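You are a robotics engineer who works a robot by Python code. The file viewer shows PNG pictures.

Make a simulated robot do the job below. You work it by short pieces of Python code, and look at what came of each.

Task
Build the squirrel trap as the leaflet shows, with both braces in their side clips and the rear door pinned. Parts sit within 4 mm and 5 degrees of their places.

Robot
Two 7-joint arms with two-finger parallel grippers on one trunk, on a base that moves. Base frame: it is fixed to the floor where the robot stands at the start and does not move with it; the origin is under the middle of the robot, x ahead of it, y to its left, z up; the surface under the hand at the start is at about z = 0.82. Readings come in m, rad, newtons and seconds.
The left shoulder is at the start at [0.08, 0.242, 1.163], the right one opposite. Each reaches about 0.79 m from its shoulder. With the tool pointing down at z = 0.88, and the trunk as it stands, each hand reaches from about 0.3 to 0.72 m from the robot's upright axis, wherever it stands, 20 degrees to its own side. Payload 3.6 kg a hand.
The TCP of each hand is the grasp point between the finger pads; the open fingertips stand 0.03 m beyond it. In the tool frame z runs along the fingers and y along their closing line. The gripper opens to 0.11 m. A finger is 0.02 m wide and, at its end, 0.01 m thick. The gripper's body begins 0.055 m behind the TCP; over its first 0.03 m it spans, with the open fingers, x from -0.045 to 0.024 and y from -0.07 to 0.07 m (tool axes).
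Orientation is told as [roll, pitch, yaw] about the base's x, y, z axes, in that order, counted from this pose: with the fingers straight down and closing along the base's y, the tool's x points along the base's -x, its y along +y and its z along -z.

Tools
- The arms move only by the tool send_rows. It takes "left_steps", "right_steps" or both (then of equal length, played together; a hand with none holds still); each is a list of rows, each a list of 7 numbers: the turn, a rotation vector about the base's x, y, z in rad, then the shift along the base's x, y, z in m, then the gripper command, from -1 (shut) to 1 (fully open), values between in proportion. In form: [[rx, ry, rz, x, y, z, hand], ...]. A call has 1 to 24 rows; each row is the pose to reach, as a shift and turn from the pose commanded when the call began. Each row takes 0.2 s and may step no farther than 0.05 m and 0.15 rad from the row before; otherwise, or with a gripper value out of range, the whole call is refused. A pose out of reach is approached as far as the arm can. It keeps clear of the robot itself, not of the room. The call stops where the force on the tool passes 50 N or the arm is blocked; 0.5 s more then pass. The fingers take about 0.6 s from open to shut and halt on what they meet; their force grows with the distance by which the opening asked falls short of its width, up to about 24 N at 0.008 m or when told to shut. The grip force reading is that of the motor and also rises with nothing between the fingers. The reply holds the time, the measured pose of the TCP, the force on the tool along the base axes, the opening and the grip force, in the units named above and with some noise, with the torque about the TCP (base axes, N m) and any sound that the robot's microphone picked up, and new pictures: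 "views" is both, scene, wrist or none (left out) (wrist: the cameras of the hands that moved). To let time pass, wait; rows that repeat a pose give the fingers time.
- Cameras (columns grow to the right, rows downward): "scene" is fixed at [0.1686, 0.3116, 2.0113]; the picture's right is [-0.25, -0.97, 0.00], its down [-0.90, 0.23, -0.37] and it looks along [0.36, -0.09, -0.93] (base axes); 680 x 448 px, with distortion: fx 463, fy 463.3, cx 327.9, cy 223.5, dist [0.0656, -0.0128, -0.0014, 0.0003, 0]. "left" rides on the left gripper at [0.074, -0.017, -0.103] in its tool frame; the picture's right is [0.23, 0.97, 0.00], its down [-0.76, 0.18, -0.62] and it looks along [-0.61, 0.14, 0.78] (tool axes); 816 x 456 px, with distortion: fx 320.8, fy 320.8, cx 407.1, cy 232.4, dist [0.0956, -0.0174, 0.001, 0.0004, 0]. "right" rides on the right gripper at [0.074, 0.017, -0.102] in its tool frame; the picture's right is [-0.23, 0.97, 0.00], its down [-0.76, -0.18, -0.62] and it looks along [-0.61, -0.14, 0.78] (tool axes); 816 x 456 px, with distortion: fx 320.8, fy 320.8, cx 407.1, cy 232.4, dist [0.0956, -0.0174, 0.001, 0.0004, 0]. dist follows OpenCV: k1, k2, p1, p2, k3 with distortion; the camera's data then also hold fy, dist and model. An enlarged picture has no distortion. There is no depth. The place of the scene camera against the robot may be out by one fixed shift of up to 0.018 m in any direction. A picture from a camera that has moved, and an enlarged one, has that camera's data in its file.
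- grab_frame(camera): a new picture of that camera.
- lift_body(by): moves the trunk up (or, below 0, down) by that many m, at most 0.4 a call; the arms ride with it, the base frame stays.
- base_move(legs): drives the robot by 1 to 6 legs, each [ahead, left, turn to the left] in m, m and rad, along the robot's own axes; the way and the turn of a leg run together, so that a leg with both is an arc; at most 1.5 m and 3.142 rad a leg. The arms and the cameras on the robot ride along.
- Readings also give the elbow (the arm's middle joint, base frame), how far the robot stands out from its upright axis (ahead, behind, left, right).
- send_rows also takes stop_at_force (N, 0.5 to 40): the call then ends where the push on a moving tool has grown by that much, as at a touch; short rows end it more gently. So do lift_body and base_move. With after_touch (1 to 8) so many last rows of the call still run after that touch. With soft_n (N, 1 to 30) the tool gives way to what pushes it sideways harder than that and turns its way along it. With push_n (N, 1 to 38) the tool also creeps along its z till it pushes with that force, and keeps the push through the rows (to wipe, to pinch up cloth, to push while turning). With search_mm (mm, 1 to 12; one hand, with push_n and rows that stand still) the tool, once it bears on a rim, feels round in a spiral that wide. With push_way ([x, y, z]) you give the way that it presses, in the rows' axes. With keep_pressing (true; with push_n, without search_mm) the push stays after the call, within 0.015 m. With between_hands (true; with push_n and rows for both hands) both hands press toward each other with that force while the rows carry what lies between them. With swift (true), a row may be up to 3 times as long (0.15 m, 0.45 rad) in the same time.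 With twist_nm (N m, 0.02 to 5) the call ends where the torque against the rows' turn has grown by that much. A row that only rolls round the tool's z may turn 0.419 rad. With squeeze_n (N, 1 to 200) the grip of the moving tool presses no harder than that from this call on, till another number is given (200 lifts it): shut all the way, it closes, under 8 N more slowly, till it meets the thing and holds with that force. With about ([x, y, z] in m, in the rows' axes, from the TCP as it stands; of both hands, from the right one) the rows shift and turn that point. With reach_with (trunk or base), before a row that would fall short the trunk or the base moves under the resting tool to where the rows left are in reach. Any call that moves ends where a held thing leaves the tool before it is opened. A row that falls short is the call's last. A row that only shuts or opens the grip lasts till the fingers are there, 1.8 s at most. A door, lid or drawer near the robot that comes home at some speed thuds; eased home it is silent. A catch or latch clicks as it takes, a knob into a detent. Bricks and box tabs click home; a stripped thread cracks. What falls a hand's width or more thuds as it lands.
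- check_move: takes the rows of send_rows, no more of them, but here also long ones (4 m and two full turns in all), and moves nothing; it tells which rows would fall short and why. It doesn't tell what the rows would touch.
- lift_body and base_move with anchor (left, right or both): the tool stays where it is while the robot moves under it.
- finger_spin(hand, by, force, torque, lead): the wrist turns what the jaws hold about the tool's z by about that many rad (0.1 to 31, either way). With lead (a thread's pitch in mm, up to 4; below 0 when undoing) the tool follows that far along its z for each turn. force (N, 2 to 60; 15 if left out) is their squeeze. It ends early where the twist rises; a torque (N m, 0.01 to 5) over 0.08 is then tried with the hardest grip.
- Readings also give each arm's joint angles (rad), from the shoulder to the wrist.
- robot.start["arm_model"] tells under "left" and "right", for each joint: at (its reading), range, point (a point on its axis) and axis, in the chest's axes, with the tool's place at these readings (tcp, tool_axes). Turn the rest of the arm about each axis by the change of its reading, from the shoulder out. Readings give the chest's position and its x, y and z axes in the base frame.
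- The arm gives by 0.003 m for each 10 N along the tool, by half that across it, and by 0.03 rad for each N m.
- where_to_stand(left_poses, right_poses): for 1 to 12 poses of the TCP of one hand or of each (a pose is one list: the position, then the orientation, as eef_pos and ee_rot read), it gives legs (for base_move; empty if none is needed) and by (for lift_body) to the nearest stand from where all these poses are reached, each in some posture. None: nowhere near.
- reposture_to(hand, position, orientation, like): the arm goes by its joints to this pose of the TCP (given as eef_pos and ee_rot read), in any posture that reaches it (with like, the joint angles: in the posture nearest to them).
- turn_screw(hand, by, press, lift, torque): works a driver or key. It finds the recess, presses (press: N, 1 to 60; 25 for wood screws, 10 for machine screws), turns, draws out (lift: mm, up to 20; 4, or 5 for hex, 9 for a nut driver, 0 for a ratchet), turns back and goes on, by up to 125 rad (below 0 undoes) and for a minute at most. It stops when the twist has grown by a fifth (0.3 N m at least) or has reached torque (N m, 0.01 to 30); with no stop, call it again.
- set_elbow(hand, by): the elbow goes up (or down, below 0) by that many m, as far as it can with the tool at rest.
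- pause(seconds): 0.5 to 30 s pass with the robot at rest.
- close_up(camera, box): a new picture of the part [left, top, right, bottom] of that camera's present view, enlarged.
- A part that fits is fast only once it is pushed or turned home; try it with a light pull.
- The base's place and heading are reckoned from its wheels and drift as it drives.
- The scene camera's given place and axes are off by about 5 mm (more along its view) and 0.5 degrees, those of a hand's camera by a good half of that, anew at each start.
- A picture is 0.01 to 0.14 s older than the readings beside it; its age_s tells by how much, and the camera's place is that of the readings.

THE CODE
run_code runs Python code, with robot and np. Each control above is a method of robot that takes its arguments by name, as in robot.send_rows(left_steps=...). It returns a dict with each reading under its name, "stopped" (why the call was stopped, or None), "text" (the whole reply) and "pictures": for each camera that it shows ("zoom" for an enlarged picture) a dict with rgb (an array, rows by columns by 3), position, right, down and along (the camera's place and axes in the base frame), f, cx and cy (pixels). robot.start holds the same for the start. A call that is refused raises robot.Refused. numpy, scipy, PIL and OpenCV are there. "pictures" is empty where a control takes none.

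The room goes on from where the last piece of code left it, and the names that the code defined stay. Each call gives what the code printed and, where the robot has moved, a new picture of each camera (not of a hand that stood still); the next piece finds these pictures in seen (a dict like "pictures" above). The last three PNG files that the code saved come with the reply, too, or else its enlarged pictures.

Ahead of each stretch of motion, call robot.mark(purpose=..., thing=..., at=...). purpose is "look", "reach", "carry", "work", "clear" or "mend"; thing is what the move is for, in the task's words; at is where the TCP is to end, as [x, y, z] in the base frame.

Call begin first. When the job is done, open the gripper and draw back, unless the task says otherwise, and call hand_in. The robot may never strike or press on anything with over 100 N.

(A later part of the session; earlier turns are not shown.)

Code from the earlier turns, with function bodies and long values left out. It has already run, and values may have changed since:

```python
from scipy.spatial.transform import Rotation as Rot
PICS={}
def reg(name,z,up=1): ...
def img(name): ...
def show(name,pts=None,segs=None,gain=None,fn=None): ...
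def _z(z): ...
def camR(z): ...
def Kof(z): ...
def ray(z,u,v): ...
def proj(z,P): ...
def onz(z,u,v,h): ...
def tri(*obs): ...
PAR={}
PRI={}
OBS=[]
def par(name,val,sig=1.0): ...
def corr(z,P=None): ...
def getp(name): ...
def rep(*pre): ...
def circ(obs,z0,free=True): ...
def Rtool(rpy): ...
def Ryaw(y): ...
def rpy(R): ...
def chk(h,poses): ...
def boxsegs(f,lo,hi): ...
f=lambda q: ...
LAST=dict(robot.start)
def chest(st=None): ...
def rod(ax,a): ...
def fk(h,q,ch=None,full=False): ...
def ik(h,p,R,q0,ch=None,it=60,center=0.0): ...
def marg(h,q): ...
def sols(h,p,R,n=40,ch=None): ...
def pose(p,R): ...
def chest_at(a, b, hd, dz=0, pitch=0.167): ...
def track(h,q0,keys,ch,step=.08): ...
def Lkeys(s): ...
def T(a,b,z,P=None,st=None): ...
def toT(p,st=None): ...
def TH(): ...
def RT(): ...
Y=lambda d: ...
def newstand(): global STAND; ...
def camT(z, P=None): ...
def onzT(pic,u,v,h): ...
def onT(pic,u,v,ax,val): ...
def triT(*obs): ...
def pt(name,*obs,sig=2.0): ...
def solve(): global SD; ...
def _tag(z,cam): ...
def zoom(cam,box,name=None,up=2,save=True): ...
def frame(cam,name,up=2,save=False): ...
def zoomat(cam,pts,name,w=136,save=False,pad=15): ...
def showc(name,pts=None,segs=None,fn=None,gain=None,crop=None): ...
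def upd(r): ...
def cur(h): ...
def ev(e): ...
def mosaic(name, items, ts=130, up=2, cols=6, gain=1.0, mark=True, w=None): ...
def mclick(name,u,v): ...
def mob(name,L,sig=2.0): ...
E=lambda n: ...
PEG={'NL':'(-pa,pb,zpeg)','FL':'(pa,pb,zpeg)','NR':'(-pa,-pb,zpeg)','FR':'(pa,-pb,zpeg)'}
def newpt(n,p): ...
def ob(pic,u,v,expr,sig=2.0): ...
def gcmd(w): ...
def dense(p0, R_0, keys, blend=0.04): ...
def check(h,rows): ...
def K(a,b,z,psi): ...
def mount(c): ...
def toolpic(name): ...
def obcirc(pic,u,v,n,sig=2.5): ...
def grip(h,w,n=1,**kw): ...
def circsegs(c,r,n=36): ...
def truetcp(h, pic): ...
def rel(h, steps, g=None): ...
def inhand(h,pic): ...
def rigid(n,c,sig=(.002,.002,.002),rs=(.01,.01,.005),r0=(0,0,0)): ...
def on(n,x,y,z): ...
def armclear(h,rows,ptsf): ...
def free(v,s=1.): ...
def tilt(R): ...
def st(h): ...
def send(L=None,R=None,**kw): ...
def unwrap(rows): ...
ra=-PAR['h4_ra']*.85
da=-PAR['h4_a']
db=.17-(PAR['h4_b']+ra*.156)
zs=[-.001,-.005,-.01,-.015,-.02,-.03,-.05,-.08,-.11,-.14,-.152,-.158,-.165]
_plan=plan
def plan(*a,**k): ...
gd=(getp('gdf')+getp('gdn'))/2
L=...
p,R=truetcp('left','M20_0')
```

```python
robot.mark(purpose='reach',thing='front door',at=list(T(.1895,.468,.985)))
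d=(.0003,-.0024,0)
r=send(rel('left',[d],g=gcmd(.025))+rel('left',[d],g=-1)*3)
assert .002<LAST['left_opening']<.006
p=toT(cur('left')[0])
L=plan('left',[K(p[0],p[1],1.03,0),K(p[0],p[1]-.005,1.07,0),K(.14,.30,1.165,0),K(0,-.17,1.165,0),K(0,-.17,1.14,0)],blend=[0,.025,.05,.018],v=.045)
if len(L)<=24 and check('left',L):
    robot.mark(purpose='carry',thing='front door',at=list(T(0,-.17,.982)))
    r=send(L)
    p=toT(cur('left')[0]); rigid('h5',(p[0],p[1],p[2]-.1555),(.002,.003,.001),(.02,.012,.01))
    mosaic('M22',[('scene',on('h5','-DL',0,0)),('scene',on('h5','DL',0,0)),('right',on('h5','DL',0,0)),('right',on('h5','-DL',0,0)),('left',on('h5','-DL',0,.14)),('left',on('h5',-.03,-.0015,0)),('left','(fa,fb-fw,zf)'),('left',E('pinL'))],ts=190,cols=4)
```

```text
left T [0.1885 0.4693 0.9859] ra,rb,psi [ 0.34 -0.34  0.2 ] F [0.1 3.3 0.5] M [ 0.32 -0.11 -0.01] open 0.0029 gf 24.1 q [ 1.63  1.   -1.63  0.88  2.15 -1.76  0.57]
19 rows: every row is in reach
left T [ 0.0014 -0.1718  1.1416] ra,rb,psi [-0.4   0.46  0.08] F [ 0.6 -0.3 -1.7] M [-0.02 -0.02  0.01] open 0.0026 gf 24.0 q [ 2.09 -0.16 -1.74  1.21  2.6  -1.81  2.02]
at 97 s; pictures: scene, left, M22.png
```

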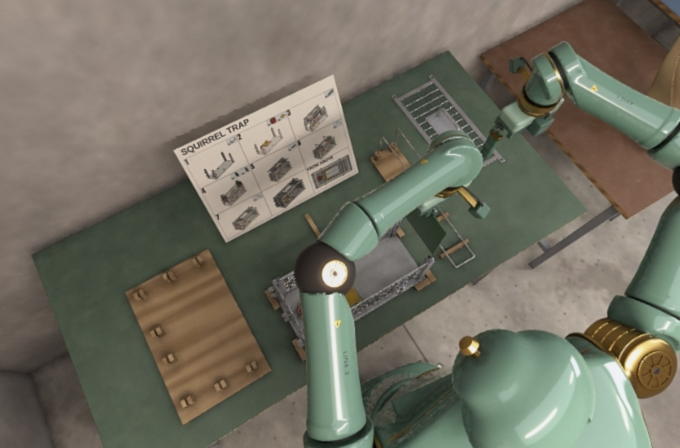

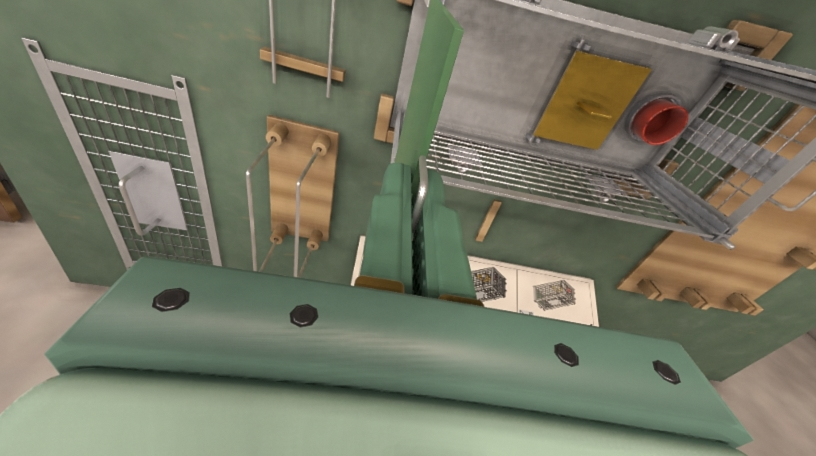

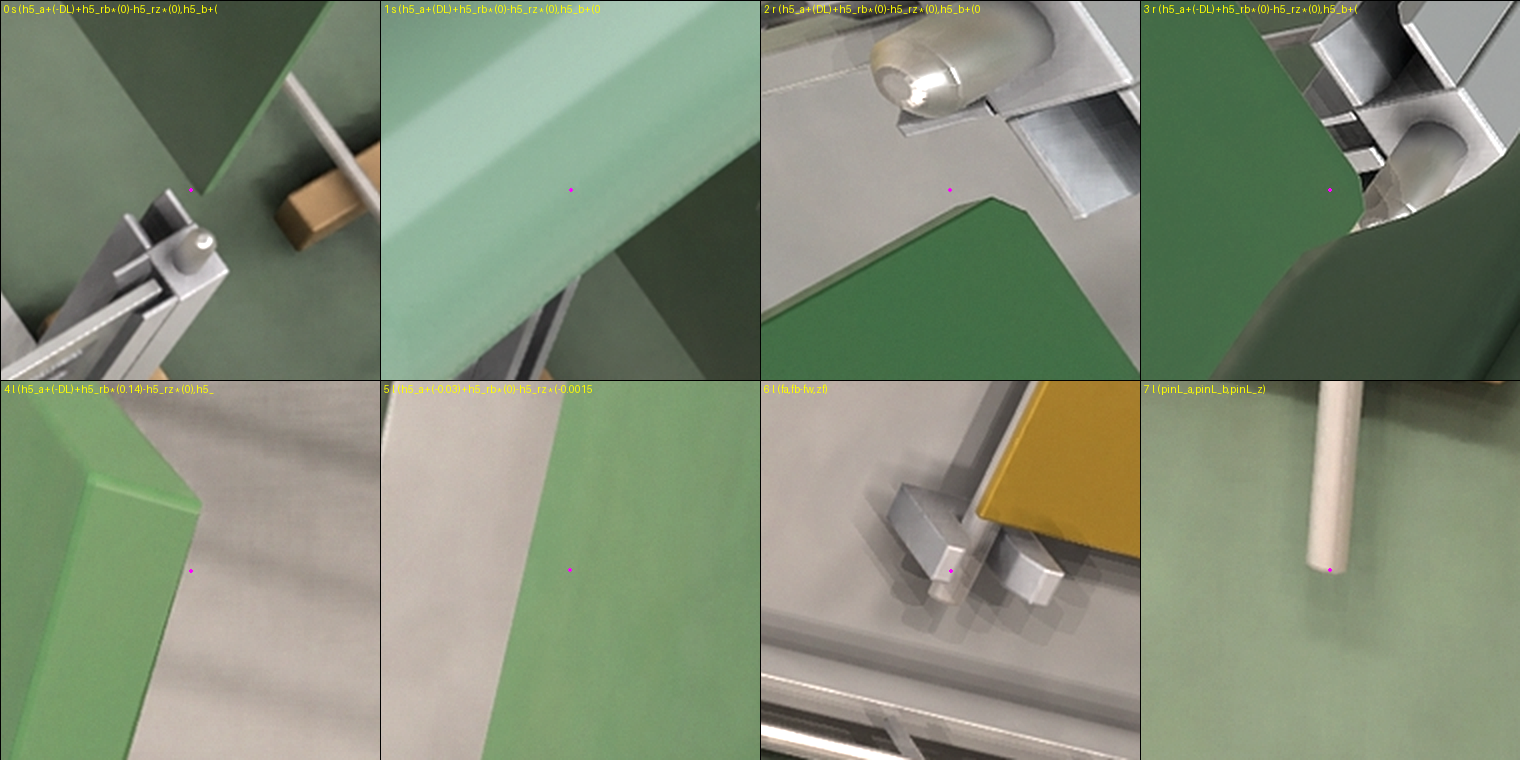

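```python
par('dc',.002,.001)
mob('M22',[(992,198,on('h5','DL',-.0015,'dc')),(1027,212,on('h5','DL-dc',-.0015,0)),(1358,172,on('h5','-DL+dc',-.0015,0)),(1362,218,on('h5','-DL',-.0015,'dc')),(145,494),(524,570,on('h5',free(-.03),-.0015,0)),(949,563),(1047,589,'(fa,fb+fw,zf)'),(1327,568),(892,88,PEG['FR']),(1131,82,'(pa-hw,-pb-hw,zpost)'),(1462,87,'(-pa+hw,-pb-hw,zpost)'),(203,194,on('h5','-DL+dc',.0015,0)),(205,240,PEG['NR'])],3)
solve(); rep('h5','dc')
ob('S6',770,805,E('rh')); ob('S5',1148,588,E('rh'))
newpt('rh2',(.098,-.572,.824)); ob('S6',1043,647,E('rh2'))
pt('bLn',('S5',721,597),('L6',490,803),sig=4); pt('bRn',('S5',872,516),('L6',255,812),sig=4)
pt('sRn',('S5',816,654),('L6',565,597),('R0',744,878),sig=3); pt('sLn',('S5',663,738),('R0',862,823),sig=3)
newpt('sLf',(.283,-.265,.856)); ob('S5',355,312,E('sLf')); newpt('sRf',(.283,-.315,.856)); ob('S5',505,232,E('sRf'))
mosaic('M23',[('left',E(n)) for n in 'rh rh2 bLn bRn sLn sRn sLf sRf'.split()]+[('left',(.2245,-.4997,.865)),('left',(.311,-.498,.865)),('left',(-.0803,.09,.898)),('left',PEG['FL'])],ts=130)
```

```text
rms (sigma units) 0.61
  big ('L6', 655, 662, '(1*pa,-1*pb,zpeg)') [3.1 5.6]
  big ('L0t', 1394, 850, '(-fgx,.05485+fgd,fgz)') [-4.9 -5.4]
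  big ('M8_1', 183, 193, '(pa,-pb,zpeg)') [6.1 5.7]
  big ('M22_0', 203, 194, '(h5_a+(-DL+dc)+h5_rb*(0)-h5_rz*(0.0015),h5_b+(0.0015)+h5_rz*(-DL+dc)-h5_ra*(0),h5_z+(0)+h5_ra*(0.0015)-h5_rb*(-DL+dc))') [-8.1 -5.5]
h5_a=-0.5±0.2; h5_b=-174.2±0.3; h5_z=985.7±0.6; h5_ra=-5.5±2.0; h5_rb=7.8±2.9; h5_rz=-2.0±3.7; dc=2.1±0.2
at 97 s; pictures: M23.png
```

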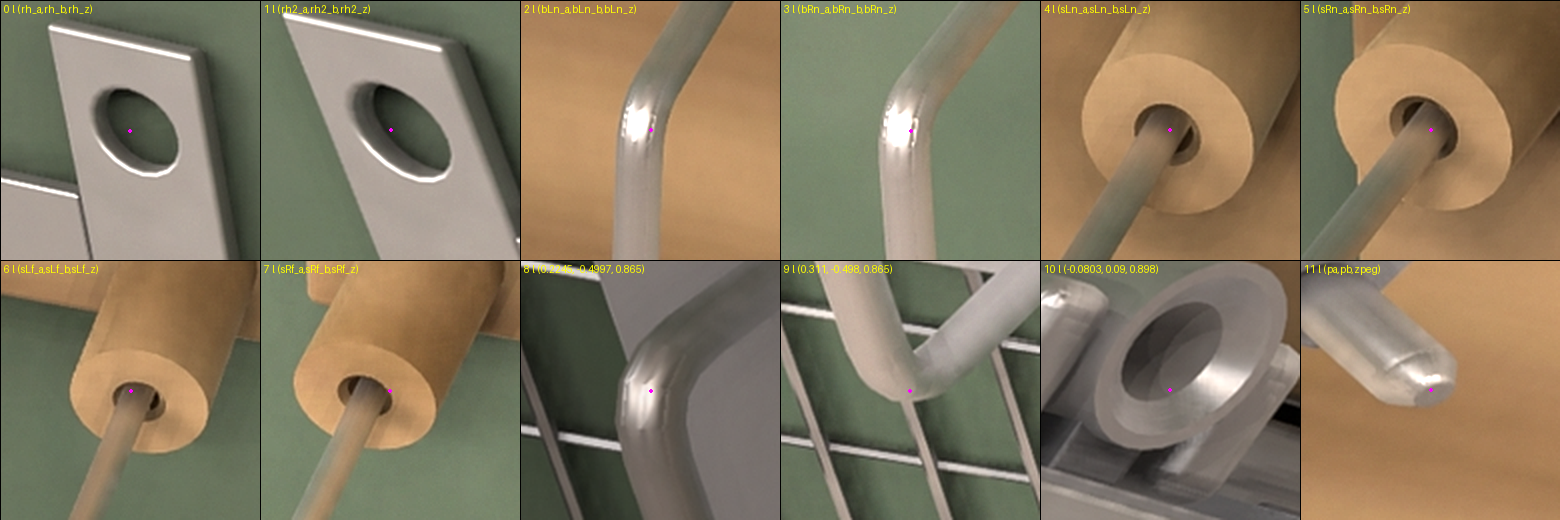

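```python
newpt('rhn',(.2245,-.4997,.865)); newpt('rhf',(.311,-.498,.865)); ob('S6',740,440,E('rhn'),4); ob('S6',616,292,E('rhf'),4)
newpt('k2L',(-.0803,.09,.898)); PRI['k2L_z']=(.8985,.0005)
mob('M23',[(135,133),(399,132),(1167,135),(1424,126),(139,401),(365,395),(1190,358,E('k2L')),(1430,392)],3); mob('M23',[(641,122),(902,124),(655,392,E('rhn')),(915,372,E('rhf'))],6)
solve(); rep('h5')
for n in 'rh rh2 rhn rhf bLn bRn sLn sRn sLf sRf k2L k1R pinL pinR'.split(): print(n,getp(n))
ra=-PAR['h5_ra']*.8; rb=-PAR['h5_rb']*.7; da=-(PAR['h5_a']-rb*.156); db=-.17-(PAR['h5_b']+ra*.156); print(ra,rb,da,db)
zs=[0,-.004,-.009,-.014,-.02,-.03,-.05,-.08,-.11,-.14,-.152,-.158,-.165]
robot.mark(purpose='carry',thing='front door',at=list(T(.001,-.17,.982)))
r=send(rel('left',[(da,db,z,ra,rb,0) for z in zs]),stop_at_force=7)
```

```text
rms (sigma units) 0.59
  big ('L6', 655, 662, '(1*pa,-1*pb,zpeg)') [3.  5.6]
  big ('L0t', 1394, 850, '(-fgx,.05485+fgd,fgz)') [-4.9 -5.4]
  big ('M8_1', 183, 193, '(pa,-pb,zpeg)') [6.1 5.7]
  big ('M22_0', 203, 194, '(h5_a+(-DL+dc)+h5_rb*(0)-h5_rz*(0.0015),h5_b+(0.0015)+h5_rz*(-DL+dc)-h5_ra*(0),h5_z+(0)+h5_ra*(0.0015)-h5_rb*(-DL+dc))') [-8.6 -5.4]
h5_a=-0.5±0.2; h5_b=-174.1±0.3; h5_z=985.7±0.5; h5_ra=-5.6±1.9; h5_rb=8.4±2.7; h5_rz=-1.5±3.6
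rh [ 0.096  -0.4311  0.8245]
rh2 [ 0.0978 -0.5705  0.8248]
rhn [ 0.224  -0.4983  0.8657]
rhf [ 0.3088 -0.4973  0.8638]
bLn [ 0.1199 -0.2655  0.9442]
bRn [ 0.1198 -0.3149  0.944 ]
sLn [ 0.1198 -0.2636  0.8567]
sRn [ 0.1185 -0.3171  0.8592]
sLf [ 0.2817 -0.263   0.8589]
sRf [ 0.2822 -0.3172  0.8584]
k2L [-0.0825  0.0894  0.8985]
k1R [ 0.082  -0.0911  0.8982]
pinL [ 0.06   -0.2601  0.8399]
pinR [ 0.0598 -0.32    0.8401]
0.0045024342262222645 -0.00589373319820662 -0.000396725448387142 0.003435249038607119
left T [ 0.     -0.1686  0.9814] ra,rb,psi [-0.29 -0.29  0.07] F [ 0.7 -0.  -0.3] M [ 0.01 -0.01 -0.01] open 0.0026 gf 23.8 q [ 1.79 -0.15 -1.87  1.3   2.21 -1.54  2.  ]
  | stopped in row 13 (left hand): the force on the tool changed by as much as was asked; the commanded pose now lies on the row's line, as far along as the tool got
at 104 s; pictures: scene, left
```

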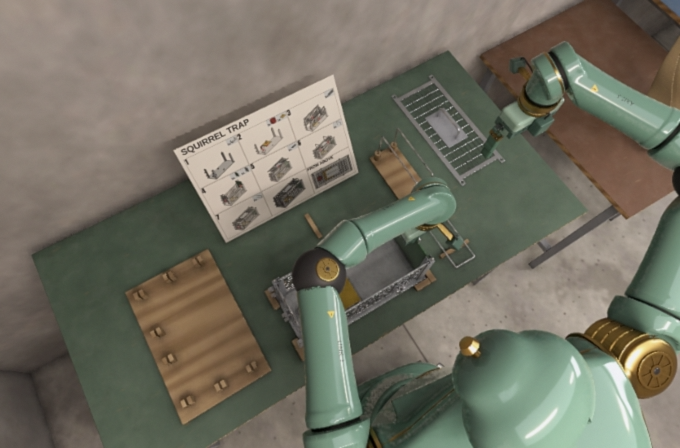

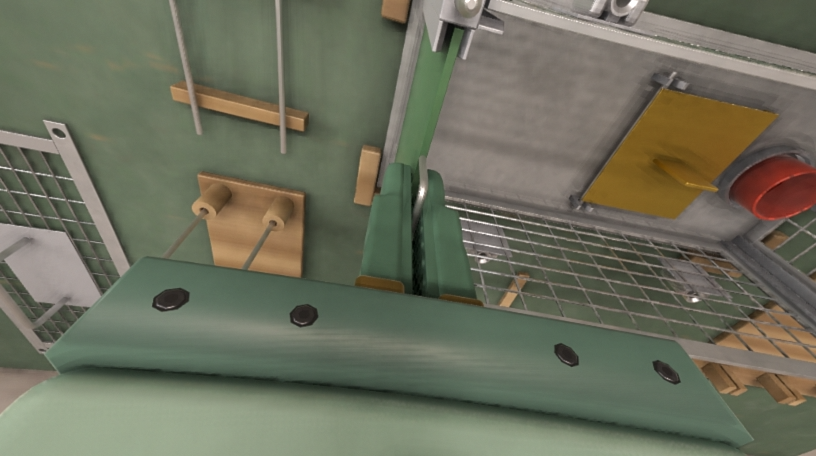

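```python
newpt('k2R',(-.082,-.09,.8985)); PRI['k2R_z']=(.8985,.0005); newpt('k1L',(.082,.089,.8985)); PRI['k1L_z']=(.8985,.0005)
mosaic('M24',[('left',E('k2R')),('left',E('k1R')),('left',E('k1L')),('left',PEG['NR']),('left',E('pinL')),('left',E('pinR')),('left',E('rh')),('left',E('sLn')),('left','(fa,fb-fw,zf)'),('scene',E('k2R'))],ts=150,cols=5)
def fakecam(h,p,psi):
    t,R=mount(h); Rt=Ryaw(np.radians(psi)); z=dict(PICS['st_'+h]); z['up']=1; z['position']=np.array(p)+Rt@t; z['right'],z['down'],z['along']=(Rt@R).T; return z
base=toT(list(LAST['robot x, y, heading'][:2])+[0]); print('base',base)
for p,L_ in [((-.0692,0,.9633),[(60,72),(150,87),(200,95),(280,102)]),((-.0716,0,1.121),[(205,45),(235,60),(300,82)])]:
    z=fakecam('left',p,-90)
    for u,v in L_:
        o,d=ray(z,u,v); s=-((o-base)[:2]@d[:2])/(d[:2]@d[:2]); q=o+s*d; print('r %.3f at z %.2f'%(np.linalg.norm((q-base)[:2]),q[2]))
print('chest plate',tri((fakecam('left',(-.0716,0,1.121),-90),143,48),(fakecam('left',(-.0708,.001,1.02),-90),22,88)))
```

```text
out of view left (k2R_a,k2R_b,k2R_z)
base [-0.4207  0.0025  0.    ]
r 0.094 at z 0.72
r 0.128 at z 0.65
r 0.156 at z 0.61
r 0.220 at z 0.53
r 0.108 at z 0.64
r 0.139 at z 0.61
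r 0.219 at z 0.57
chest plate (array([-0.273 , -0.0245,  0.9301]), [np.float64(1.0), np.float64(1.0)])
at 104 s; pictures: M24.png
```

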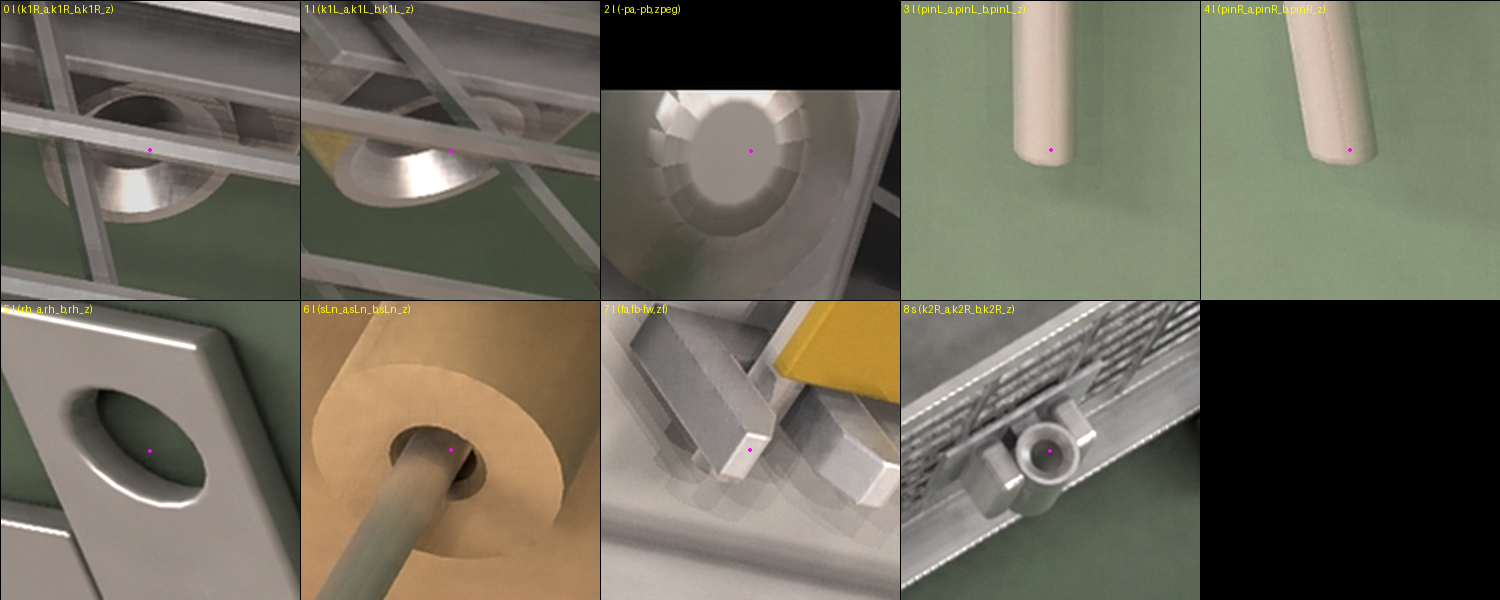

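```python
mob('M24',[(138,153),(428,152),(731,153),(1044,156),(1343,155),(134,446),(438,463),(746,455),(1047,454)],4)
solve()
for n in 'k2L k2R k1L k1R'.split(): print(n,getp(n))
def chest_at(a,b,hd,dz=.06):
    pitch=.167-.85*dz; y=TH()+np.radians(hd); Rz=Rot.from_euler('z',y).as_matrix()
    return T(a,b,0)+Rz@np.array([0.0605-.33*dz,0,1.1663+dz]), Rz@Rot.from_euler('y',pitch).as_matrix()
def YR(psi,ra=0): return RT()@Rot.from_euler('x',np.radians(ra)).as_matrix()@Ryaw(np.radians(psi))
def track(h,q0,keys,ch,step=.08):
    q=np.array(q0); out=[]; prev=None
    for k in keys:
        k=np.array(list(k)+[0]*(5-len(k)),float)
        n=1 if prev is None else int(max(1,np.ceil(max(np.linalg.norm(k[:3]-prev[:3])/step,np.abs(k[3:]-prev[3:]).max()/20))))
        for i in range(1,n+1):
            x=k if prev is None else prev+(k-prev)*i/n
            q,e,el=ik(h,T(*x[:3]),YR(x[3],x[4]),q,ch,it=40 if prev is None else 14,center=.25)
        out.append((q.copy(),e,marg(h,q),el)); prev=k
    return out
fmt=lambda o:' '.join('X' if e>2e-3 else '%d'%min(9,m*10) for q,e,m,el in o)
RK=[(.2665,-.498,1.0,180),(.2665,-.498,.875,180),(.2665,-.498,1.06,180),(0,0,1.07,90),(0,0,1.02,90),(.2,-.265,.97,180),(0,.09,1.13,180),(0,.09,1.0,180),(.2,-.315,.97,180),(0,-.09,1.13,180),(0,-.09,1.0,180)]
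for s_ in [(-.38,-.15,20),(-.38,-.15,30),(-.38,-.12,25),(-.38,-.18,15),(-.40,-.15,30),(-.38,-.2,10),(-.38,-.12,10)]:
    ch=chest_at(*s_); o=track('right',[1.4,.4,-1.6,1.0,-1.9,1.7,-.3],RK,ch); print(s_,fmt(o),'J4',o[1][0][3].round(2),o[6][0].round(2))
```

```text
rms (sigma units) 0.59
  big ('L6', 655, 662, '(1*pa,-1*pb,zpeg)') [2.9 5.6]
  big ('L0t', 1394, 850, '(-fgx,.05485+fgd,fgz)') [-4.9 -5.4]
  big ('M8_1', 183, 193, '(pa,-pb,zpeg)') [6.1 5.8]
  big ('M22_0', 203, 194, '(h5_a+(-DL+dc)+h5_rb*(0)-h5_rz*(0.0015),h5_b+(0.0015)+h5_rz*(-DL+dc)-h5_ra*(0),h5_z+(0)+h5_ra*(0.0015)-h5_rb*(-DL+dc))') [-8.9 -5.1]
k2L [-0.0825  0.0894  0.8985]
k2R [-0.0823 -0.0892  0.8985]
k1L [0.0819 0.0875 0.8985]
k1R [ 0.0821 -0.0913  0.8982]
(-0.38, -0.15, 20) 7 9 6 2 2 7 2 3 7 5 4 J4 1.04 [ 1.96 -0.1  -1.61  1.28 -1.92  1.94  1.1 ]
(-0.38, -0.15, 30) 7 9 5 1 1 7 5 5 6 3 2 J4 1.21 [ 1.93  0.14 -1.57  1.51 -1.98  1.98  1.24]
(-0.38, -0.12, 25) 7 9 6 2 2 7 5 5 7 3 2 J4 1.06 [ 1.94  0.12 -1.57  1.54 -1.97  1.96  1.22]
(-0.38, -0.18, 15) 7 8 7 3 2 7 0 0 7 6 6 J4 0.97 [ 1.97 -0.35 -1.63  0.94 -1.9   1.95  0.92]
(-0.4, -0.15, 30) 7 9 5 2 2 7 5 5 7 3 3 J4 1.07 [ 1.93  0.16 -1.59  1.46 -1.98  1.98  1.18]
(-0.38, -0.2, 10) 8 7 8 2 2 7 X X 7 5 4 J4 0.83 [ 2.02 -0.4  -1.69  0.93 -1.73  1.8   0.98]
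(-0.38, -0.12, 10) 8 6 7 3 3 7 1 1 7 5 5 J4 0.64 [ 1.98 -0.24 -1.6   1.2  -1.89  1.93  0.99]
at 104 s; pictures: none, as the robot has not moved
```

```python
for s_ in [(-.42,-.12,-15),(-.40,-.15,-15),(-.42,-.15,-25),(-.40,-.2,-10),(-.45,-.15,-15),(-.38,-.15,0)]:
    ch=chest_at(*s_)
    for nm,psi,tl in (('camup',90,10),('camup',90,25),('camdown',-90,30)):
        PK=[(-.099,-.29,.95,psi,tl),(-.099,-.29,.865,psi,tl),(-.12,-.25,1.06,psi,tl),(-.16,0,1.08,psi,tl-45),(-.24,.21,.95,psi,tl-90),(-.24,.21,.90,psi,tl-90),(-.08,.21,.90,psi,tl-90)]
        best=None
        for q0 in ([1.5,0,-1.6,1.5,-1.9,1.7,-.8],[1.5,0,-1.6,1.5,1.9,-1.7,.8],[1.5,0,-1.6,1.5,1.9,-1.7,2.8],[1.5,0,-1.6,1.5,-1.9,1.7,2.5]):
            o=track('left',q0,PK,ch); sc=min(m if e<2e-3 else -e for q,e,m,el in o)
            if best is None or sc>best[0]: best=(sc,o)
        o=best[1]; print(s_,nm,tl,fmt(o),o[1][0].round(1),o[5][0].round(1),o[6][0].round(1))
```

```text
(-0.42, -0.12, -15) camup 10 X X X X X X X [ 2.  -0.4 -2.6  1.5  2.8 -0.8  3. ] [ 2.1  2.6 -2.5  1.9  2.9 -1.9  1.6] [ 2.7  2.5 -2.6  1.6  2.9 -2.1  2.1]
(-0.42, -0.12, -15) camup 25 0 0 2 X 1 0 2 [ 1.4 -0.3 -1.9  1.1 -2.3  2.  -0.5] [ 1.5  2.2 -2.5  2.  -0.9  1.2 -2.8] [ 1.5  1.7 -2.3  1.7 -0.5  1.2 -2.7]
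(-0.42, -0.12, -15) camdown 30 0 0 0 X 0 1 0 [ 1.3 -0.4 -1.8  1.   2.2 -2.3  1. ] [ 1.7  2.3 -2.4  2.   2.7 -1.3 -1.9] [ 2.1  2.  -2.6  1.8  2.8 -1.3 -1.6]
(-0.4, -0.15, -15) camup 10 X X X X X X X [ 2.1 -0.4 -2.6  1.6  2.8 -0.7  3. ] [ 2.   2.6 -2.5  1.8  2.9 -1.9  1.5] [ 2.8  2.6 -2.4  1.5  2.9 -2.5  2.3]
(-0.4, -0.15, -15) camup 25 1 1 2 X 1 0 0 [ 1.4 -0.3 -1.9  1.3 -2.3  2.  -0.3] [ 1.6  2.3 -2.5  1.9 -1.   1.4 -2.9] [ 1.8  1.9 -2.5  1.7 -0.8  1.4 -2.7]
(-0.4, -0.15, -15) camdown 30 1 1 0 X 0 1 0 [ 1.3 -0.3 -1.8  1.2  2.3 -2.3  1.1] [ 1.7  2.4 -2.4  2.   2.8 -1.5 -1.9] [ 2.1  2.1 -2.5  1.7  2.8 -1.5 -1.5]
(-0.42, -0.15, -25) camup 10 X X X X X X X [ 2.3 -0.4 -2.6  1.9  2.9 -0.5  3. ] [ 1.8  2.6 -2.5  1.8  2.9 -1.7  1.3] [ 2.4  2.6 -2.4  1.6  2.9 -2.   1.9]
(-0.42, -0.15, -25) camup 25 3 3 5 X 0 0 1 [ 1.5 -0.  -2.   1.5 -2.2  1.9 -0.2] [ 1.6  2.5 -2.5  1.8 -1.1  1.6 -2.9] [ 1.9  2.2 -2.4  1.6 -1.   1.6 -2.7]
(-0.42, -0.15, -25) camdown 30 3 3 0 X X 0 0 [ 1.4 -0.1 -1.8  1.4  2.3 -2.2  1.2] [ 1.6  2.6 -2.4  1.9  2.8 -1.5 -2. ] [ 2.   2.4 -2.3  1.7  2.8 -1.7 -1.5]
(-0.4, -0.2, -10) camup 10 3 3 4 X 0 X 0 [ 1.5 -0.  -1.9  1.7 -2.3  1.7 -0.1] [ 2.2  2.5 -2.4  1.5 -1.8  2.4 -3. ] [ 2.9  2.4 -2.6  1.3 -2.1  2.6 -3. ]
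(-0.4, -0.2, -10) camup 25 2 1 3 X 0 0 1 [ 1.5 -0.2 -2.   1.5 -2.3  2.  -0.3] [ 1.7  2.2 -2.4  1.7 -1.1  1.6 -2.9] [ 1.5  1.7 -2.3  1.5 -0.6  1.5 -2.9]
(-0.4, -0.2, -10) camdown 30 1 1 0 X 0 0 0 [ 1.3 -0.2 -1.9  1.4  2.2 -2.3  1.1] [ 1.9  2.4 -2.3  1.8  2.8 -1.8 -1.6] [ 2.6  2.2 -2.6  1.5  2.7 -2.  -1.2]
(-0.45, -0.15, -15) camup 10 3 3 5 X 0 0 0 [ 1.5 -0.1 -1.9  1.5 -2.2  1.7 -0.2] [ 2.1  2.4 -2.6  1.7 -1.4  2.  -2.9] [ 2.9  2.5 -2.6  1.3 -1.9  2.4 -2.7]
(-0.45, -0.15, -15) camup 25 2 1 3 X 2 1 1 [ 1.5 -0.2 -1.9  1.2 -2.2  2.  -0.5] [ 1.6  2.1 -2.5  1.9 -0.9  1.4 -2.8] [ 1.5  1.7 -2.3  1.6 -0.5  1.4 -2.8]
(-0.45, -0.15, -15) camdown 30 1 1 0 X 0 1 X [ 1.3 -0.3 -1.8  1.1  2.2 -2.3  1. ] [ 1.8  2.4 -2.4  1.9  2.7 -1.5 -1.7] [ 2.2  2.  -2.6  1.7  2.9 -1.4 -1.6]
(-0.38, -0.15, 0) camup 10 0 0 1 X 0 X 3 [ 1.4 -0.4 -1.9  1.4 -2.4  1.8 -0.3] [ 1.6  1.8 -2.6  1.8 -0.8  1.5 -3. ] [-0.1  1.2 -0.4  1.5 -1.   1.7 -2.7]
(-0.38, -0.15, 0) camup 25 X X 0 X 1 0 3 [ 1.2 -0.4 -1.7  1.2 -2.9  2.4 -0.7] [ 1.1  1.8 -2.1  1.9 -0.7  1.2 -2.9] [ 1.1  1.5 -1.8  1.7 -0.7  1.3 -2.6]
(-0.38, -0.15, 0) camdown 30 X X X X 0 0 X [ 1.  -0.4 -1.6  1.2  2.2 -2.9  1.4] [ 1.6  2.  -2.4  2.   2.8 -1.3 -1.9] [ 2.   1.6 -2.6  1.9  2.9 -1.2 -1.7]
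at 104 s; pictures: none, as the robot has not moved
```

```python
chB=chest_at(-.39,-.135,27)
for nm,psi,tl in (('camup',90,10),('camup',90,25),('camup',90,40),('camdown',-90,30),('camdown',-90,45)):
    print(nm,tl)
    for a in (-.24,-.08):
        S_=sols('left',T(a,.205,.905),YR(psi,tl-90),n=24,ch=chB)
        print('   ',a,[(q.round(1).tolist(),round(marg('left',q),2)) for q,el in S_[:3]])
for s_ in [(-.42,-.15,-15),(-.42,-.2,-15),(-.42,-.15,-25)]:
    ch=chest_at(*s_)
    for nm,psi,tl in (('camup',90,10),('camup',90,25),('camdown',-90,30)):
        S_=sols('left',T(-.099,-.29-.02*np.sin(np.radians(tl)),.862),YR(psi,tl),n=20,ch=ch)
        print(s_,nm,tl,[(q.round(1).tolist(),round(marg('left',q),2)) for q,el in S_[:2]])
```

```text
camup 10
    -0.24 [([0.3, 1.0, -0.6, 1.6, -1.5, 1.9, -2.5], np.float64(0.51)), ([0.8, 1.1, -1.3, 1.6, -1.0, 1.6, -2.6], np.float64(0.39)), ([1.6, -0.1, 2.5, 1.6, 0.2, 2.5, 1.7], np.float64(0.08))]
    -0.08 [([0.8, 0.6, -0.9, 1.1, -1.6, 2.1, -2.5], np.float64(0.47)), ([1.0, 0.7, -1.4, 1.1, -1.1, 1.8, -2.6], np.float64(0.41)), ([1.4, 0.6, -2.2, 1.1, -2.5, -1.7, 1.3], np.float64(0.32))]
camup 25
    -0.24 [([0.2, 0.9, -0.3, 1.8, -1.8, 1.9, -2.3], np.float64(0.69)), ([0.9, 1.2, -1.4, 1.8, -1.2, 1.4, -2.4], np.float64(0.65)), ([0.2, 0.9, -0.4, 1.8, 2.6, -1.9, 2.1], np.float64(0.24))]
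    -0.08 [([1.1, 0.8, -1.5, 1.3, -1.2, 1.6, -2.3], np.float64(0.66)), ([0.7, 0.6, -0.6, 1.3, 2.6, -2.1, 2.2], np.float64(0.28)), ([1.6, 0.6, -2.4, 1.3, -2.7, -1.4, 1.2], np.float64(0.15))]
camup 40
    -0.24 [([0.4, 1.2, -0.7, 2.0, 2.4, -1.5, 2.0], np.float64(0.48)), ([1.1, 1.3, -1.6, 2.0, 2.5, -1.2, 1.8], np.float64(0.38)), ([1.8, -0.3, 2.4, 2.0, -1.2, -1.9, 0.1], np.float64(0.09))]
    -0.08 [([0.9, 0.7, -1.0, 1.5, -1.7, 1.7, -2.1], np.float64(0.94)), ([1.4, 0.8, -1.8, 1.5, -1.1, 1.3, -2.1], np.float64(0.78)), ([0.8, 0.7, -0.8, 1.5, 2.4, -1.9, 2.2], np.float64(0.49))]
camdown 30
    -0.24 [([0.3, 1.1, -0.6, 1.9, -1.6, 1.7, 0.9], np.float64(0.64)), ([1.2, 1.2, -1.7, 1.9, -1.1, 1.3, 0.8], np.float64(0.63)), ([0.1, 0.7, -0.1, 1.9, 2.6, -2.2, -0.8], np.float64(0.29))]
    -0.08 [([1.0, 0.8, -1.3, 1.4, -1.4, 1.6, 0.9], np.float64(1.15)), ([0.7, 0.6, -0.7, 1.4, -1.9, 2.0, 0.9], np.float64(0.87)), ([1.3, 0.8, -1.8, 1.4, -1.0, 1.4, 0.8], np.float64(0.79))]
camdown 45
    -0.24 [([0.5, 1.2, -0.8, 2.1, 2.3, -1.5, -1.1], np.float64(0.46)), ([0.1, 0.9, -0.2, 2.1, 2.3, -2.0, -0.8], np.float64(0.46)), ([1.0, 1.3, -1.5, 2.1, -1.5, 1.2, 1.2], np.float64(0.46))]
    -0.08 [([1.2, 0.8, -1.4, 1.5, -1.5, 1.5, 1.2], np.float64(0.97)), ([0.8, 0.7, -0.8, 1.5, -2.0, 1.8, 1.1], np.float64(0.86)), ([0.8, 0.7, -0.8, 1.5, 2.3, -1.9, -0.8], np.float64(0.58))]
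(-0.42, -0.15, -15) camup 10 [([1.2, -0.0, -1.6, 1.5, 1.8, -2.1, -2.2], np.float64(0.36)), ([1.4, -0.1, -1.9, 1.5, -2.3, 1.7, -0.2], np.float64(0.32))]
(-0.42, -0.15, -15) camup 25 [([1.3, -0.2, -1.7, 1.2, 2.1, -2.3, -2.1], np.float64(0.17)), ([1.4, -0.3, -1.9, 1.2, -2.3, 2.0, -0.4], np.float64(0.13))]
(-0.42, -0.15, -15) camdown 30 [([1.3, -0.3, -1.8, 1.1, 2.2, -2.3, 1.1], np.float64(0.1)), ([1.4, -0.3, -1.9, 1.1, -2.4, 2.2, 2.6], np.float64(0.07))]
(-0.42, -0.2, -15) camup 10 [([1.2, 0.1, -1.6, 1.7, 1.8, -2.1, -2.1], np.float64(0.52)), ([1.5, 0.0, -2.0, 1.7, -2.2, 1.6, -0.0], np.float64(0.43))]
(-0.42, -0.2, -15) camup 25 [([1.3, -0.1, -1.8, 1.5, 2.1, -2.2, -2.0], np.float64(0.33)), ([1.5, -0.1, -2.0, 1.5, -2.3, 2.0, -0.3], np.float64(0.29))]
(-0.42, -0.2, -15) camdown 30 [([1.3, -0.1, -1.8, 1.4, 2.2, -2.3, 1.1], np.float64(0.27)), ([1.4, -0.2, -1.9, 1.4, -2.4, 2.2, 2.7], np.float64(0.25))]
(-0.42, -0.15, -25) camup 10 [([1.2, 0.2, -1.6, 1.7, 1.9, -2.1, -2.0], np.float64(0.56)), ([1.5, 0.1, -1.9, 1.7, -2.3, 1.7, 0.0], np.float64(0.51))]
(-0.42, -0.15, -25) camup 25 [([1.3, -0.0, -1.8, 1.4, 2.2, -2.2, -2.0], np.float64(0.38)), ([1.5, -0.1, -1.9, 1.4, -2.2, 2.0, -0.2], np.float64(0.34))]
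(-0.42, -0.15, -25) camdown 30 [([1.3, -0.1, -1.8, 1.3, 2.3, -2.2, 1.2], np.float64(0.31))]
at 104 s; pictures: none, as the robot has not moved
```

```python
print('bag',onzT('st_scene',2*630,2*140,.78),onzT('st_scene',2*640,2*110,.95))
chA=chest(); C1=(-.42,-.19,-15); chC=chest_at(*C1)
qa,e,el=ik('left',T(-.03,-.05,1.13),Y(0),LAST['left_joint angles'],chA,center=.2); print(qa,e)
for tz in (1.0,1.05):
  qb,e,el=ik('left',T(-.099,-.29-.025*np.tan(np.radians(8))-.0,tz),YR(90,8),[1.5,0.0,-2.0,1.7,-2.2,1.6,0.0],chC,center=.2); print(qb,e,toT(el))
  for s in np.linspace(0,1,9):
    p,R,P,A=fk('left',qa+(qb-qa)*s,chC,full=True); print('  ',toT(p).round(3),(RT().T@R[:,2]).round(2),'wrist',toT(P[5]).round(2))
o=track('left',qb,[(-.099,-.2935,1.0,90,8),(-.099,-.2935,.865,90,8),(-.099,-.2935,1.08,90,8)],chC)
for x in o:
    P=fk('left',x[0],chC,full=True)[2]; print(x[0].round(2),round(x[1],4),[toT(P[i]).round(2) for i in (3,4,5)])
p,R=fk('left',o[-1][0],chB); print(toT(p),tilt(RT().T@R))
o2=track('left',o[-1][0],[(*toT(p),132,5),(-.03,.15,1.1,110,-35),(-.05,.30,1.05,90,-82),(-.2,.27,.96,90,-82),(-.245,.21,.901,90,-82),(-.078,.21,.901,90,-82)],chB)
for x in o2: print(x[0].round(2),round(x[1],4),round(x[2],2),toT(x[3]).round(2))
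```

```text
bag [-0.0316 -0.9659  0.78  ] [-0.0024 -0.8891  0.95  ]
[ 2.0429  0.2624 -1.6429  1.8066  2.4864 -1.8316  2.2423] 7.850462293418876e-17
[ 1.7802  0.0845 -1.7718  1.8737 -2.0331  1.7906 -0.1004] 4.783309287441108e-16 [ 0.0018 -0.0552  1.2478]
   [-0.039 -0.284  1.133] [ 0. -0. -1.] wrist [-0.04 -0.28  1.32]
   [-0.001 -0.363  1.135] [ 0.23 -0.38 -0.9 ] wrist [-0.04 -0.29  1.31]
   [ 0.005 -0.437  1.172] [ 0.29 -0.74 -0.61] wrist [-0.05 -0.3   1.29]
   [-0.04  -0.483  1.215] [ 0.08 -0.95 -0.29] wrist [-0.06 -0.3   1.27]
   [-0.12  -0.485  1.224] [-0.3  -0.94 -0.15] wrist [-0.06 -0.31  1.25]
   [-0.191 -0.447  1.18 ] [-0.63 -0.72 -0.29] wrist [-0.07 -0.31  1.24]
   [-0.211 -0.388  1.103] [-0.69 -0.39 -0.61] wrist [-0.08 -0.31  1.22]
   [-0.171 -0.332  1.032] [-0.43 -0.08 -0.9 ] wrist [-0.09 -0.32  1.2 ]
   [-0.099 -0.294  1.   ] [ 0.    0.14 -0.99] wrist [-0.1  -0.32  1.19]
[ 1.8867  0.0957 -1.7081  1.8798 -1.9389  1.8481 -0.1439] 6.736090074350496e-16 [-0.0018 -0.0509  1.2827]
   [-0.039 -0.284  1.133] [ 0. -0. -1.] wrist [-0.04 -0.28  1.32]
   [-0.004 -0.365  1.143] [ 0.22 -0.4  -0.89] wrist [-0.05 -0.29  1.31]
   [ 0.001 -0.439  1.189] [ 0.28 -0.76 -0.59] wrist [-0.05 -0.29  1.3 ]
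   [-0.047 -0.483  1.24 ] [ 0.07 -0.96 -0.26] wrist [-0.06 -0.3   1.29]
   [-0.128 -0.483  1.256] [-0.32 -0.94 -0.12] wrist [-0.07 -0.3   1.28]
   [-0.198 -0.444  1.216] [-0.65 -0.71 -0.27] wrist [-0.07 -0.31  1.27]
   [-0.215 -0.386  1.143] [-0.7  -0.38 -0.61] wrist [-0.08 -0.31  1.26]
   [-0.172 -0.332  1.077] [-0.43 -0.08 -0.9 ] wrist [-0.09 -0.32  1.25]
   [-0.099 -0.294  1.05 ] [ 0.    0.14 -0.99] wrist [-0.1  -0.32  1.24]
[ 1.78  0.08 -1.77  1.87 -2.03  1.79 -0.1 ] 0.0 [array([ 0.  , -0.06,  1.25]), array([-0.01, -0.15,  1.23]), array([-0.1 , -0.32,  1.19])]
[ 1.51  0.04 -1.95  1.72 -2.23  1.61 -0.05] 0.0 [array([-0.01, -0.07,  1.16]), array([-0.02, -0.15,  1.12]), array([-0.1 , -0.32,  1.05])]
[ 1.93  0.1  -1.65  1.87 -1.92  1.92 -0.19] 0.0 [array([-0.  , -0.05,  1.3 ]), array([-0.02, -0.14,  1.29]), array([-0.1 , -0.32,  1.27])]
[-0.0822  0.0029  1.08  ] [  5.95   5.35 132.  ]
[ 1.95  0.13 -1.65  1.95 -1.95  1.84 -0.1 ] 0.0 0.53 [-0.18  0.26  1.3 ]
[ 1.68  0.68 -1.46  1.68 -1.52  1.63 -1.2 ] 0.0 0.83 [-0.29  0.38  1.23]
[ 1.34  0.7  -1.4   0.87 -1.22  2.32 -2.68] 0.0 0.32 [-0.31  0.38  1.14]
[ 0.91  1.09 -1.26  1.44 -1.13  1.98 -2.66] 0.0 0.34 [-0.45  0.4   1.11]
[ 0.66  1.11 -1.21  1.59 -1.09  1.73 -2.65] 0.0 0.36 [-0.48  0.39  1.09]
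[ 0.94  0.62 -1.19  1.   -1.29  1.99 -2.63] 0.0 0.37 [-0.33  0.34  1.05]
at 104 s; pictures: none, as the robot has not moved
```

```python
robot.mark(purpose='clear',thing='front door',at=list(T(-.03,-.02,1.13)))
r=grip('left',.026)
p=toT(cur('left')[0])
L=plan('left',[K(p[0],p[1],1.02,0),K(p[0],p[1]+.005,1.08,0),K(-.03,-.02,1.13,0)],blend=[0,.03])
assert check('left',L); r=send(L)
mosaic('M25',[('scene','(-.0626,-pb,.967)'),('scene','(.0626,-pb,.967)'),('right','(.0626,-pb,.967)'),('right','(-.0626,-pb,.967)')],ts=130,up=3,cols=4)
def drive_to(a,b,hd):
    x,y,h=LAST['robot x, y, heading']; t=T(a,b,0); dh=TH()+np.radians(hd)-h
    d=t[:2]-[x,y]; hm=h+dh/2; k=1 if abs(dh)<1e-6 else (dh/2)/np.sin(dh/2)
    return [float(k*(d[0]*np.cos(hm)+d[1]*np.sin(hm))),float(k*(-d[0]*np.sin(hm)+d[1]*np.cos(hm))),float(dh)]
leg=drive_to(*C1); print(leg)
robot.mark(purpose='reach',thing='pin',at=list(T(-.099,-.29,.865)))
r=upd(robot.base_move(legs=[leg])); newstand(); print(r['stopped'],r['robot x, y, heading'],toT(list(r['robot x, y, heading'][:2])+[0])); st('left'); st('right')
```

```text
left T [ 0.     -0.1685  0.9811] ra,rb,psi [-0.29 -0.29  0.07] F [ 0.9 -0.1 -0.5] M [-0.02 -0.    0.  ] open 0.0255 gf 0.0 q [ 1.79 -0.15 -1.87  1.29  2.21 -1.54  2.  ]
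8 rows: every row is in reach
left T [-0.0319 -0.0216  1.1322] ra,rb,psi [ 0.11 -0.   -0.16] F [ 0.5 -0.4  0.4] M [-0.02 -0.02 -0.03] open 0.0255 gf 0.1 q [ 2.16  0.34 -1.76  1.89  2.5  -1.7   2.13]
[0.0392996737978975, -0.18867694830555048, -0.12003270984514935]
None [0.094, -0.123, 0.011] [-0.4195 -0.1992  0.    ]
left T [-0.0349 -0.2653  1.1308] ra,rb,psi [ 0.23  0.03 -7.26] F [-0.9 -0.3 -0.5] M [-0.01 -0.03 -0.02] open 0.0255 gf 0.0 q [ 2.16  0.34 -1.77  1.89  2.51 -1.7   2.13]
right T [-0.0144 -0.6475  1.1705] ra,rb,psi [  0.11  -0.01 173.06] F [0.2 0.2 0. ] M [-0.02 -0.    0.01] open 0.1097 gf 0.1 q [ 2.23  0.87 -1.93  1.5  -1.92  2.04 -0.25]
at 109 s; pictures: scene, right, left, M25.png
```

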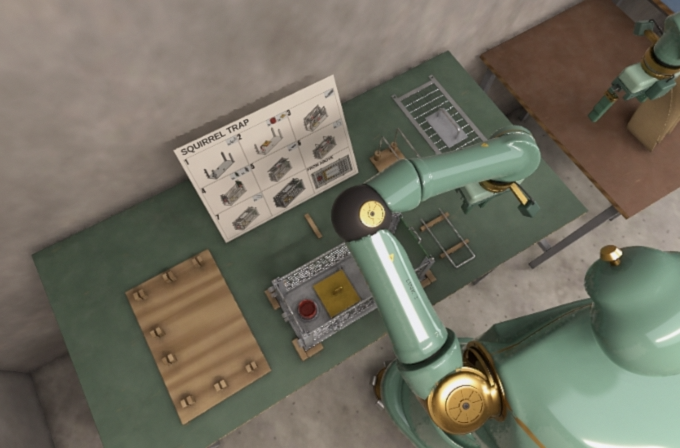

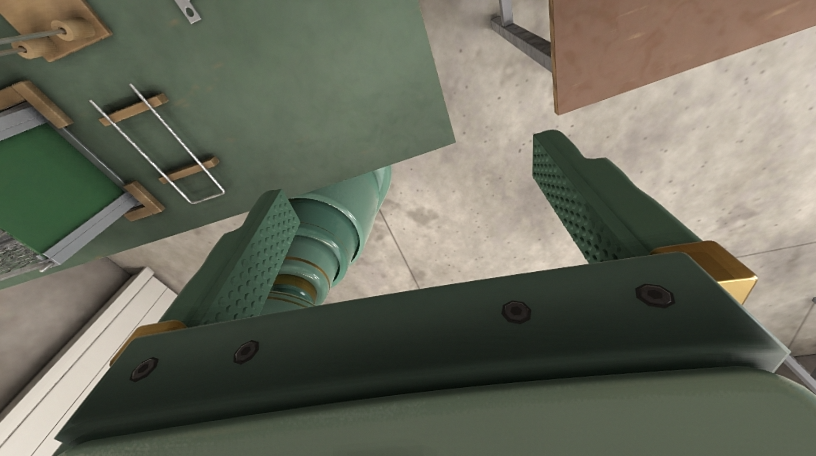

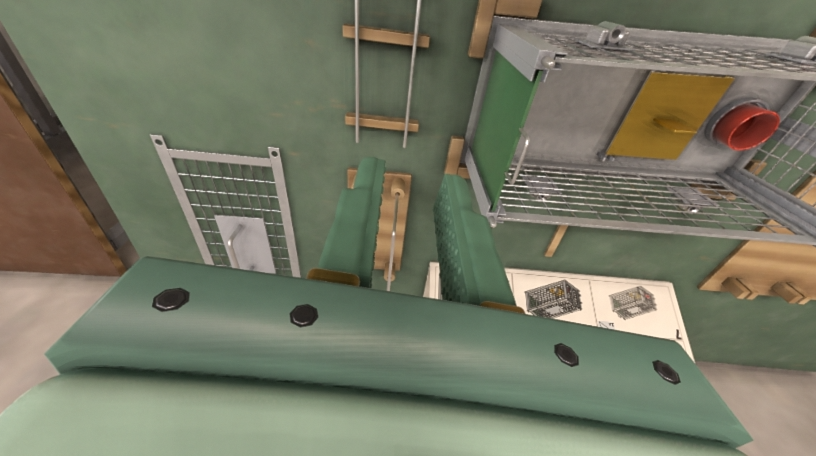

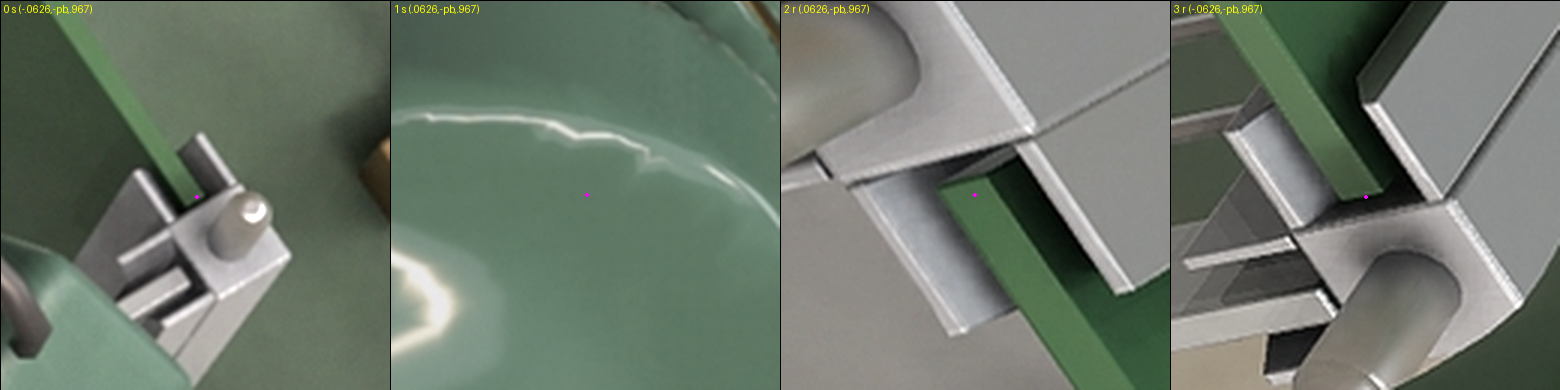

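```python
OBS[:]=[o for o in OBS if not((o[0],o[1]) in (('L6',655),('L0t',1394),('M8_1',183),('M22_0',203)))]
newpt('cbL',(-.099,-.266,.84)); newpt('cbR',(-.099,-.314,.84))
mosaic('M26',[('left',PEG['NR']),('left',PEG['FR']),('left',E('rh')),('left',E('rh2')),('left',E('pinL')),('left',E('pinR')),('left',E('k2R')),('left',E('sLn')),('right',E('pinL')),('right',E('rh')),('right',E('cbL')),('right',E('cbR')),('scene',E('cbL')),('scene',E('cbR'))],ts=130,cols=6)
```

```text
at 109 s; pictures: M26.png
```

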